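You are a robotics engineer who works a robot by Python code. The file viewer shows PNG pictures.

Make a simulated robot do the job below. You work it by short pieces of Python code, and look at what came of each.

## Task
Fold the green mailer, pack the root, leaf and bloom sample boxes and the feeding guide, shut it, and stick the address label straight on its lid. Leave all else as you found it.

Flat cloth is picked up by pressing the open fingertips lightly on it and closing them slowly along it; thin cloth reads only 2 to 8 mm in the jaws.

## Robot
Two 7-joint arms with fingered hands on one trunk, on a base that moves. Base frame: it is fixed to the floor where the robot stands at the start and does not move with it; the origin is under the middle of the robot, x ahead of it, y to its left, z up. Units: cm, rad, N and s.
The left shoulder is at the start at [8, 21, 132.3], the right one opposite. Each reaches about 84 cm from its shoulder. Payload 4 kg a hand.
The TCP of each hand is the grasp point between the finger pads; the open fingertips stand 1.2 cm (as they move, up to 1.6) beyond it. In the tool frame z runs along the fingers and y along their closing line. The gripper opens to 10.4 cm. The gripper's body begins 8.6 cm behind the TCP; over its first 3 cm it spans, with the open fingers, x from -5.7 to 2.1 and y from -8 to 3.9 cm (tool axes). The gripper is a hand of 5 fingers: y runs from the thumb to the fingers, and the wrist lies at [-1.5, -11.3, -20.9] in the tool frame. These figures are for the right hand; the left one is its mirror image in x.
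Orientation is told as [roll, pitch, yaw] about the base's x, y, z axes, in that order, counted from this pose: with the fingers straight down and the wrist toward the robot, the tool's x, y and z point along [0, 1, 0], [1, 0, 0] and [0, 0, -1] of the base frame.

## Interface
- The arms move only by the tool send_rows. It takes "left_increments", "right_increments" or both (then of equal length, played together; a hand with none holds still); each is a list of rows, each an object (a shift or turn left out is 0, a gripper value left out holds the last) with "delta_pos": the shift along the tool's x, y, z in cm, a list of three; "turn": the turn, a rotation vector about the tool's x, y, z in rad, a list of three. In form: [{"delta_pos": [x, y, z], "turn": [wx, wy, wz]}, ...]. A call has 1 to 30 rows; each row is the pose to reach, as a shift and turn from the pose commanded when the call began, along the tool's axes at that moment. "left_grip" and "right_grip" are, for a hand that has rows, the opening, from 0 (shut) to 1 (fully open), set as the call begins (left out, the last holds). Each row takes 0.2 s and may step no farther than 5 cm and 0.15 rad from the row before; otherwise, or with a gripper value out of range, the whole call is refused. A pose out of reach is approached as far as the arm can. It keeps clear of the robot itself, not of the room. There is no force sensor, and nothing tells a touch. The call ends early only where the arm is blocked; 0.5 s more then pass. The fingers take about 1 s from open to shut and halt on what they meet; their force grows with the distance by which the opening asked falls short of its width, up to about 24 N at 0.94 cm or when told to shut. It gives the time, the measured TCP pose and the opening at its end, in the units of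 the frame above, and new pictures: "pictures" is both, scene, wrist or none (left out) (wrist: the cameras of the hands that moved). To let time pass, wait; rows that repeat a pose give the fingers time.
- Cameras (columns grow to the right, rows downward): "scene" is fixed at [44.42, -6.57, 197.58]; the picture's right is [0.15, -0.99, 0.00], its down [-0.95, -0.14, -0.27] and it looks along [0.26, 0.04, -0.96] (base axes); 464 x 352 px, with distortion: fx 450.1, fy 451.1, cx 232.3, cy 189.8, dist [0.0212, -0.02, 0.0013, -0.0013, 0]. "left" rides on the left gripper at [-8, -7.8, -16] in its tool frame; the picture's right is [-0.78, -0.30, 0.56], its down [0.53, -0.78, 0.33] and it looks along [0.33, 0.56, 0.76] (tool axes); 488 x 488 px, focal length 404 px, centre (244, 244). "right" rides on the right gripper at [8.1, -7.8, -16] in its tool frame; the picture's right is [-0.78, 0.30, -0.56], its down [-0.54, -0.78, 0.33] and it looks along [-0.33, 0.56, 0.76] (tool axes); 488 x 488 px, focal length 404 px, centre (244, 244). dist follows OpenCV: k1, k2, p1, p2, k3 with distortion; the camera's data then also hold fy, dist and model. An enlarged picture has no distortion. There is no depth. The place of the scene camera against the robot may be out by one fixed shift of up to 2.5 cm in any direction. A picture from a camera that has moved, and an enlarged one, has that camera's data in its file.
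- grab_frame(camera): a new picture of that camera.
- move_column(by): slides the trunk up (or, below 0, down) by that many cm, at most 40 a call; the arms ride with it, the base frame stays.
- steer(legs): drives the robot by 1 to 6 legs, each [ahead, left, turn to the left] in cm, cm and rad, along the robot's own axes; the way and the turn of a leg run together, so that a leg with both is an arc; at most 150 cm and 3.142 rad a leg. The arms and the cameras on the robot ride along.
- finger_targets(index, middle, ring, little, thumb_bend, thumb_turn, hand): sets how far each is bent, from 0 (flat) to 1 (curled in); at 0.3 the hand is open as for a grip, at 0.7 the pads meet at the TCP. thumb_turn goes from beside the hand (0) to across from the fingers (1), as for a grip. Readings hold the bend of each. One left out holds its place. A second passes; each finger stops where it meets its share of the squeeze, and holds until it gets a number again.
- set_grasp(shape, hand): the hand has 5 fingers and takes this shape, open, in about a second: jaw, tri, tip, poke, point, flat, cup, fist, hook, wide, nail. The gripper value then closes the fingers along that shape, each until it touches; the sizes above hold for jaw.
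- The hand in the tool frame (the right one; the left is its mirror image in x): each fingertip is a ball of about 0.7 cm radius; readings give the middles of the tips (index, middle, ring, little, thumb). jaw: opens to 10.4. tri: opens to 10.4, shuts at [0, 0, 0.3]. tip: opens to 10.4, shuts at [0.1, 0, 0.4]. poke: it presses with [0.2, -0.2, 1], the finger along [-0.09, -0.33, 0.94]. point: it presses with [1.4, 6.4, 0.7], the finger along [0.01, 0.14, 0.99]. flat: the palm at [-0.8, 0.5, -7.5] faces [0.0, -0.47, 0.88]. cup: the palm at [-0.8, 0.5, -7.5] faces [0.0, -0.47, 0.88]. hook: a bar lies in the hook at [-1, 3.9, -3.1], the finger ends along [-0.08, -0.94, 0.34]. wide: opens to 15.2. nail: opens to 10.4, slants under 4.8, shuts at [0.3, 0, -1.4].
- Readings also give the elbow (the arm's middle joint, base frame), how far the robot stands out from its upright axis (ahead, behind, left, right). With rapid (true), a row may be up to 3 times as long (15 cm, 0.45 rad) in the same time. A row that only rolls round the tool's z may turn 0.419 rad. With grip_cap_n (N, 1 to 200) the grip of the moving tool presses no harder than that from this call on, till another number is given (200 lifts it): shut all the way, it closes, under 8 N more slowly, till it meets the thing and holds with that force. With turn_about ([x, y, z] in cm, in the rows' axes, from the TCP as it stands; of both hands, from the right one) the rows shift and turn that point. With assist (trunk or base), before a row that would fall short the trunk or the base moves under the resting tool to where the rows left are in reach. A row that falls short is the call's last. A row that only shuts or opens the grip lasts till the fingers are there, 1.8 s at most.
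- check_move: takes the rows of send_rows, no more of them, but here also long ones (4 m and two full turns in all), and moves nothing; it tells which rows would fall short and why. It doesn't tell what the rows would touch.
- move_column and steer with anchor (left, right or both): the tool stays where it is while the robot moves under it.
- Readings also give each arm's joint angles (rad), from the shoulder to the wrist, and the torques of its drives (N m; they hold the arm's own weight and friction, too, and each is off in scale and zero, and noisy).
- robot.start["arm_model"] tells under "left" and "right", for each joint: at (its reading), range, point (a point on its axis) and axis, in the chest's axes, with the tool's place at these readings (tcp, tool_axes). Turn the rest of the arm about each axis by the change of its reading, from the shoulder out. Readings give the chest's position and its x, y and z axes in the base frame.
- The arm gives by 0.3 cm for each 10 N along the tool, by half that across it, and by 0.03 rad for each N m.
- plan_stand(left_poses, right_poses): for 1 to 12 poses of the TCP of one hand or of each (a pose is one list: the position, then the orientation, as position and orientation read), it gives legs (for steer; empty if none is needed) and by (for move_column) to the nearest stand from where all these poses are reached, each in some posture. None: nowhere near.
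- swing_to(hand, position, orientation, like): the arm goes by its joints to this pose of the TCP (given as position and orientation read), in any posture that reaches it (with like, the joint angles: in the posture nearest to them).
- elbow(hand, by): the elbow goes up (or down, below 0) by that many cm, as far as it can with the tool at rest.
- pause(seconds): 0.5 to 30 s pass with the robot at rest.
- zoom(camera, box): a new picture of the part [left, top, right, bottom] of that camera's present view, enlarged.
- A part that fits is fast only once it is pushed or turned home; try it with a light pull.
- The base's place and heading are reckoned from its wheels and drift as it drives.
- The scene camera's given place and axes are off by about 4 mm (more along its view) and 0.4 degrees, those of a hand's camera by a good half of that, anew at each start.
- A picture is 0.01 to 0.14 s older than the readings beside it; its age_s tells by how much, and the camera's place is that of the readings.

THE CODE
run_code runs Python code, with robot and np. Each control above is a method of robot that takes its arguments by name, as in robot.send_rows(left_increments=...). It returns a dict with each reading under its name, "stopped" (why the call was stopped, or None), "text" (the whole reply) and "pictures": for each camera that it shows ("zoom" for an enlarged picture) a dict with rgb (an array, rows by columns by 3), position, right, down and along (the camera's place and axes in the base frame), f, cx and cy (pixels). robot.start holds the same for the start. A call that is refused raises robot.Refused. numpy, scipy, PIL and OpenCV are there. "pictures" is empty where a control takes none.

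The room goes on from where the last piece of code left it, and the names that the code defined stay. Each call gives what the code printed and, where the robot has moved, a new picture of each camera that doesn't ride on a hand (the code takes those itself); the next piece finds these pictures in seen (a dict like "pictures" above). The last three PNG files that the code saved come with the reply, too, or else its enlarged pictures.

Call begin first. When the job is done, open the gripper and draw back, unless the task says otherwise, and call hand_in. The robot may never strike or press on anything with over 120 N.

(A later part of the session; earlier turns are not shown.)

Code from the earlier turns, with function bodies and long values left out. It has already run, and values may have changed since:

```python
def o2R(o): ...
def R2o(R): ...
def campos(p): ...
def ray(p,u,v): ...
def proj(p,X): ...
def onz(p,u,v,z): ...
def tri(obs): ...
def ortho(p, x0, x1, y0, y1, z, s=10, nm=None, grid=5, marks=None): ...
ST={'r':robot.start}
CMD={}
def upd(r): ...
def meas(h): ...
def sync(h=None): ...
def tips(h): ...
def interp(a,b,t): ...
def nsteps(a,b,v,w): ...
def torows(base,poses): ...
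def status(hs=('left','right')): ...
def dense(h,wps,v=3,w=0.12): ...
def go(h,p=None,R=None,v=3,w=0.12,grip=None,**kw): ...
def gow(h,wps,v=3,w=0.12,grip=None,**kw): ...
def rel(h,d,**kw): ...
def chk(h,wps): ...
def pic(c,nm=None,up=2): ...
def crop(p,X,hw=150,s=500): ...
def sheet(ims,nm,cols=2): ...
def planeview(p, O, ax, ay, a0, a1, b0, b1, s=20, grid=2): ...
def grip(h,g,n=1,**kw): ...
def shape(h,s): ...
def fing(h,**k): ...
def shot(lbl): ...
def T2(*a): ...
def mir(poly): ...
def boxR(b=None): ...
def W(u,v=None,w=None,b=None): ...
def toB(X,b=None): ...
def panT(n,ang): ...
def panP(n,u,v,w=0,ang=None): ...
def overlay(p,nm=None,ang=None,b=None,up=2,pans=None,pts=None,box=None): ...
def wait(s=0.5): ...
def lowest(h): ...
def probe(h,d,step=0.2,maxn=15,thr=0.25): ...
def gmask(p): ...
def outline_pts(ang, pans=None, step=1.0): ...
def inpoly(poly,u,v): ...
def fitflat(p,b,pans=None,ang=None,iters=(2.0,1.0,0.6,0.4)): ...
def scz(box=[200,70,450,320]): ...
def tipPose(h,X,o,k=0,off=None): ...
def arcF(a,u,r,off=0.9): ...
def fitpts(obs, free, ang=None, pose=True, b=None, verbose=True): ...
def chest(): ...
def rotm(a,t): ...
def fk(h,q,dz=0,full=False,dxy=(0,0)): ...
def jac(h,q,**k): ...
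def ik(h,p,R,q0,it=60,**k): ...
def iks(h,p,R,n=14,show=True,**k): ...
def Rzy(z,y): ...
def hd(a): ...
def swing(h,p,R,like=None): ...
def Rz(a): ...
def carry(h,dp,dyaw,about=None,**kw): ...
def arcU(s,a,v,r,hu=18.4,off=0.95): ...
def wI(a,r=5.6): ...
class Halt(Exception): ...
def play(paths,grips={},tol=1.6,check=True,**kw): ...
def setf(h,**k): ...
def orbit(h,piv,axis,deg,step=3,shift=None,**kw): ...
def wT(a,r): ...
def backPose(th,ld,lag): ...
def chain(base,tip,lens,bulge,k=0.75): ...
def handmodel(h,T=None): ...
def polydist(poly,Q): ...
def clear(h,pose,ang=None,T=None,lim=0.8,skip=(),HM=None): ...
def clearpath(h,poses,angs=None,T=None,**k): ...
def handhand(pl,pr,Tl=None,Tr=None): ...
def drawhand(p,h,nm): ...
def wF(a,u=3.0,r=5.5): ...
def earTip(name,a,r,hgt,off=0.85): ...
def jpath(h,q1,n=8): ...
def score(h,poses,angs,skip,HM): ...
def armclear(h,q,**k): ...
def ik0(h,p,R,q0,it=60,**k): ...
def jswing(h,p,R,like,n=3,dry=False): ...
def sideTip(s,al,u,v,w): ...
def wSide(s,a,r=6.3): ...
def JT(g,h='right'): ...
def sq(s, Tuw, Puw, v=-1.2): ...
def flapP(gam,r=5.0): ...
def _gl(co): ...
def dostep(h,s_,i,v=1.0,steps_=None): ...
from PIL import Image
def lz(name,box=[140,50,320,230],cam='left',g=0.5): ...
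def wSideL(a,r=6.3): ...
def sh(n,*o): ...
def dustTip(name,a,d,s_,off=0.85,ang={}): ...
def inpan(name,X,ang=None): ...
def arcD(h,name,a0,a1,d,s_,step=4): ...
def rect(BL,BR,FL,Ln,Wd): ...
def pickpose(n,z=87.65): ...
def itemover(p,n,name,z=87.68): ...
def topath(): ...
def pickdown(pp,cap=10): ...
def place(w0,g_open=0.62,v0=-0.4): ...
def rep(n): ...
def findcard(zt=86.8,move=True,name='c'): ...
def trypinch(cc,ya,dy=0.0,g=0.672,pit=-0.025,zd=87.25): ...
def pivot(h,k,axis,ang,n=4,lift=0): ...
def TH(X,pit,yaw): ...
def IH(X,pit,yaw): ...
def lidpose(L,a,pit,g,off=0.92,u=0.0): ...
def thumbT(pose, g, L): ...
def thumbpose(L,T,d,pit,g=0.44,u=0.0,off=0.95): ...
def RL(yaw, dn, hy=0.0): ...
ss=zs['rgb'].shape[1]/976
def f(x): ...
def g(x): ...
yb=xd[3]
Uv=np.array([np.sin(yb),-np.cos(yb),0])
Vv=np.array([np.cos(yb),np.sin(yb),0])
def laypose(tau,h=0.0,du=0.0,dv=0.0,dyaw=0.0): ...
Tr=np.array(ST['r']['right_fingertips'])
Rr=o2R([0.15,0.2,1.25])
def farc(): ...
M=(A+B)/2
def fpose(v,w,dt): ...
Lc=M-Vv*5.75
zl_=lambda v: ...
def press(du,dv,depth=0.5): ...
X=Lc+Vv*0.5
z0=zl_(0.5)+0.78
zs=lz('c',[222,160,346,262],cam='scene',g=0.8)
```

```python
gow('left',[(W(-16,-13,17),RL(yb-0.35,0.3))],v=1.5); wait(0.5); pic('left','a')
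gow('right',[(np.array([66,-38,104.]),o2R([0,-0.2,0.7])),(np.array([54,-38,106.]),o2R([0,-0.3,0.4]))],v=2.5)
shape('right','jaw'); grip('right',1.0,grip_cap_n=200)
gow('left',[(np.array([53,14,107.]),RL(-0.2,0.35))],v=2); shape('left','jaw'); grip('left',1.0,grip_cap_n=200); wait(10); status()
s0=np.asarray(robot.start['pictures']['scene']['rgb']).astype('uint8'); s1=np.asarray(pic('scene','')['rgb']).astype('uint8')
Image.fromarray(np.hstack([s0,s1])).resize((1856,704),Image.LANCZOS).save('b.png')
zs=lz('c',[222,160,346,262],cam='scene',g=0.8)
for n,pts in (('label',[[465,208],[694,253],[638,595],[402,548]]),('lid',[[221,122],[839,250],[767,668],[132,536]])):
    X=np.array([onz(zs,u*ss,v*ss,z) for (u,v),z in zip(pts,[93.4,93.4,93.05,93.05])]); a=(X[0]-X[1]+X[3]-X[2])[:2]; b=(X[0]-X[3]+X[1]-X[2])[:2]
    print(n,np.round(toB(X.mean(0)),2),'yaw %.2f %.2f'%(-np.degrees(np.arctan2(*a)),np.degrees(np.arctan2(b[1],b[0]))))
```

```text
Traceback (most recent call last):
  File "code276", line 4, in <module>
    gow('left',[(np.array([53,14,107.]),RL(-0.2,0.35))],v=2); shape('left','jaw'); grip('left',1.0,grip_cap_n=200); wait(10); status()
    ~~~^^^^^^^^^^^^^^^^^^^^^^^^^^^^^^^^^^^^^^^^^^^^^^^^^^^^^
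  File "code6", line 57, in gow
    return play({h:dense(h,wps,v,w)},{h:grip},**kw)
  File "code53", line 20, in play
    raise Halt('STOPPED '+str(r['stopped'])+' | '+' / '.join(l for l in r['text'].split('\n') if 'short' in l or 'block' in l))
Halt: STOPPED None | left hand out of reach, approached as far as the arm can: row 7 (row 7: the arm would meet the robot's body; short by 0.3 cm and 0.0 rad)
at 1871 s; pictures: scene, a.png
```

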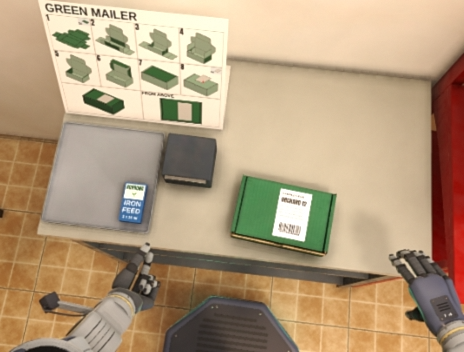

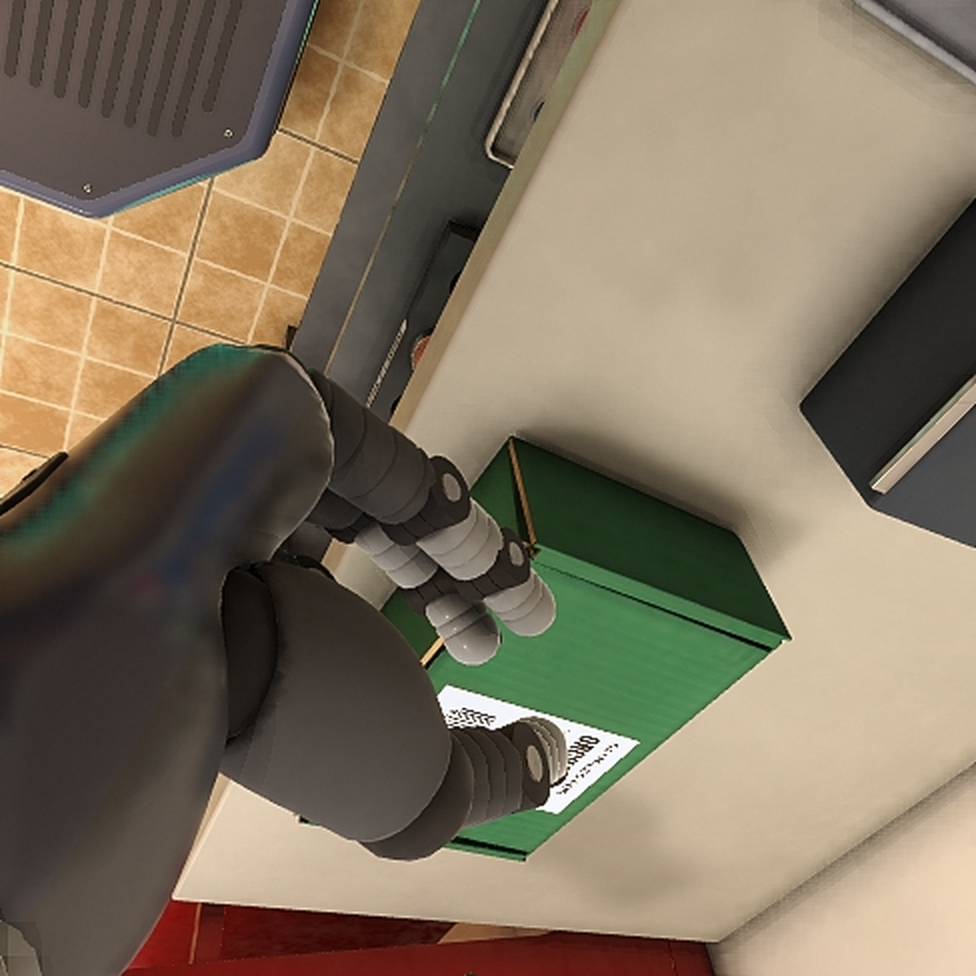

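```python
shape('left','jaw'); upd(robot.send_rows(left_increments=[{'delta_pos':[0,0,0]}],left_grip=1.0,grip_cap_n=200)); wait(10); sync('left'); status()
pl=pic('left','a')
s0=np.asarray(robot.start['pictures']['scene']['rgb']).astype('uint8'); s1=np.asarray(pic('scene','')['rgb']).astype('uint8')
Image.fromarray(np.hstack([s0,s1])).resize((1856,704),Image.LANCZOS).save('b.png')
zs=lz('c',[222,160,346,262],cam='scene',g=0.8)
for n,pts in (('label',[[465,208],[694,253],[638,595],[402,548]]),('lid',[[221,122],[839,250],[767,668],[132,536]])):
    X=np.array([onz(zs,u*ss,v*ss,z) for (u,v),z in zip(pts,[93.4,93.4,93.05,93.05])]); a=(X[0]-X[1]+X[3]-X[2])[:2]; b=(X[0]-X[3]+X[1]-X[2])[:2]
    print(n,np.round(toB(X.mean(0)),2),'yaw %.2f %.2f'%(-np.degrees(np.arctan2(*a)),np.degrees(np.arctan2(b[1],b[0]))))
```

```text
left p [ 53.03  13.67 106.79] o [-0.002  1.222  2.933] err [0. 0. 0.] ang 0.000 gap 9.8 q [-0.791 -1.075  0.319  2.522  0.017 -0.949 -2.648]
right p [ 53.87 -38.11 106.15] o [-0.004 -0.299  0.405] err [-0.13 -0.11  0.15] ang 0.005 gap 9.62 q [ 0.353 -0.281  0.749  2.166  1.134 -1.66  -1.171]
label [ 1.49 -0.13  7.08] yaw -3.17 -3.16
lid [-0.49 -0.27  7.08] yaw -3.72 -3.96
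at 1886 s; pictures: scene, a.png, b.png, c.png
```

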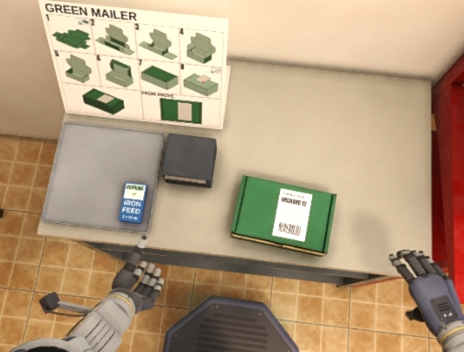

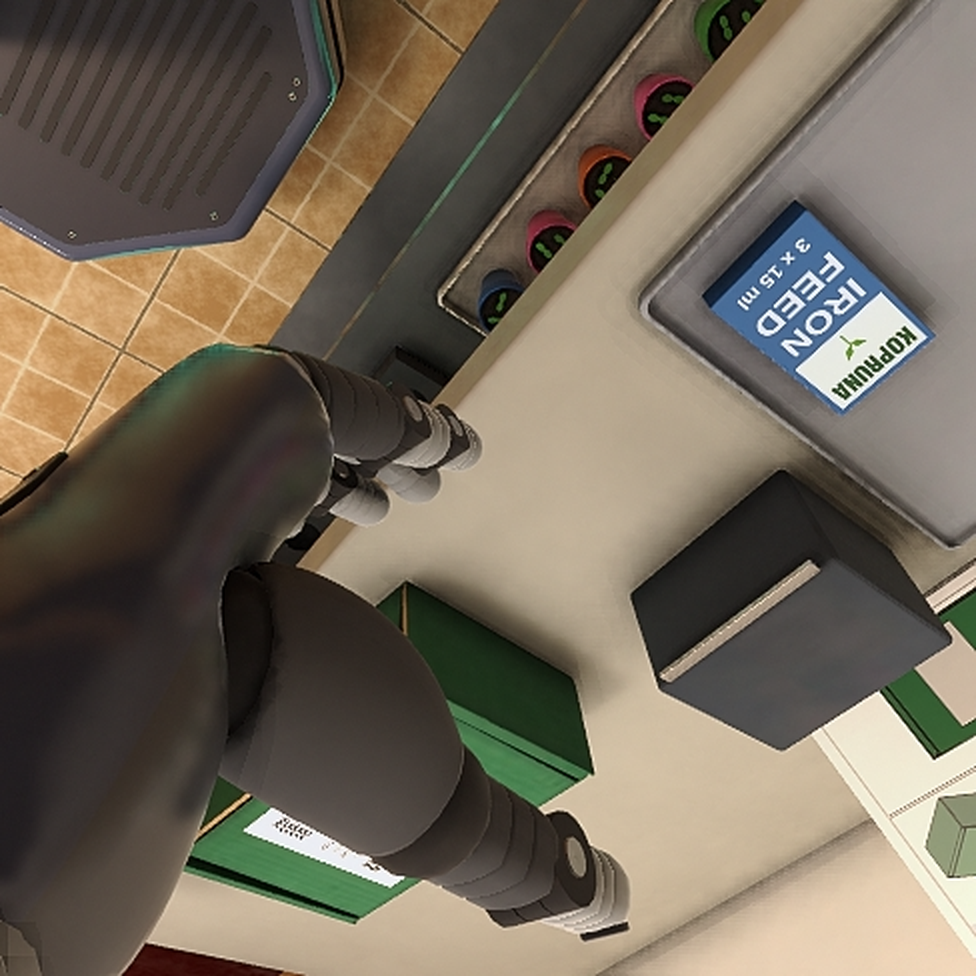

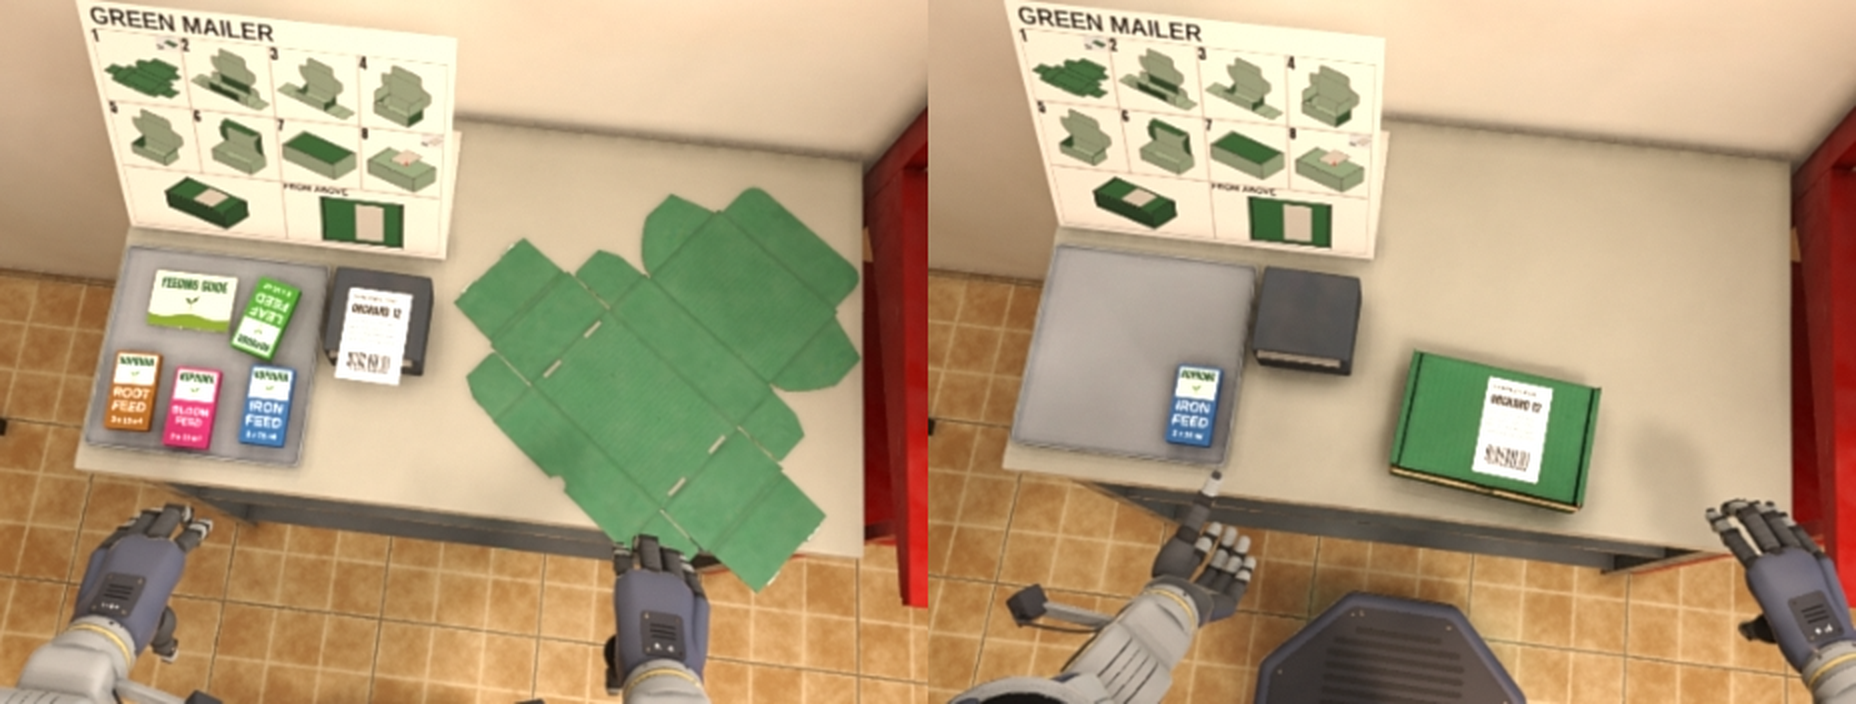

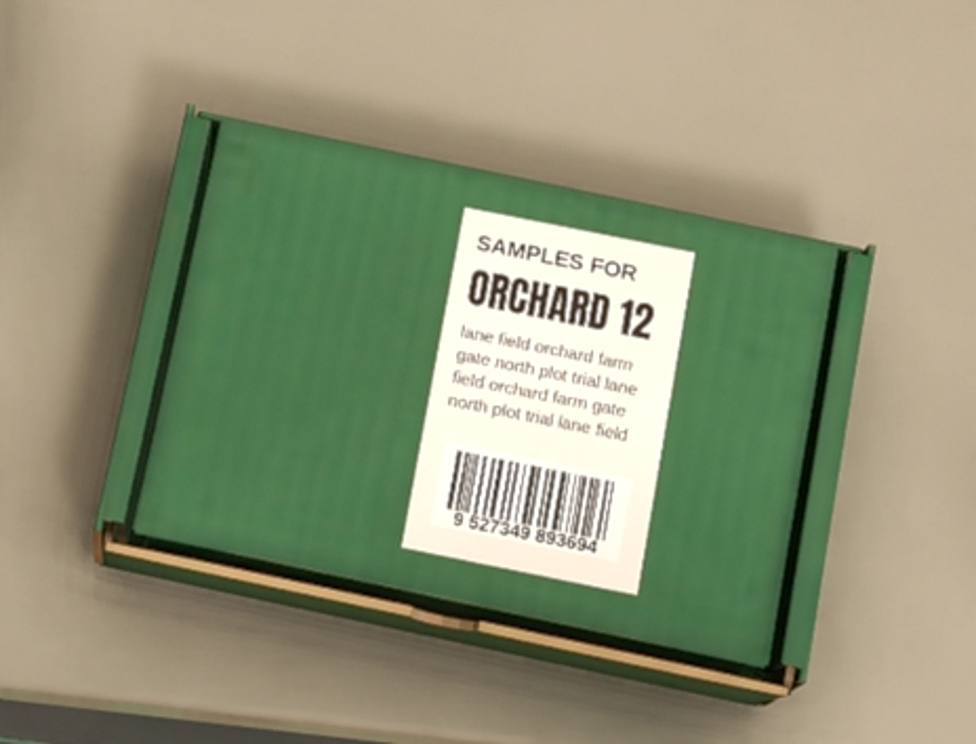

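Request:
hand_in()

```text
Handed in.
```

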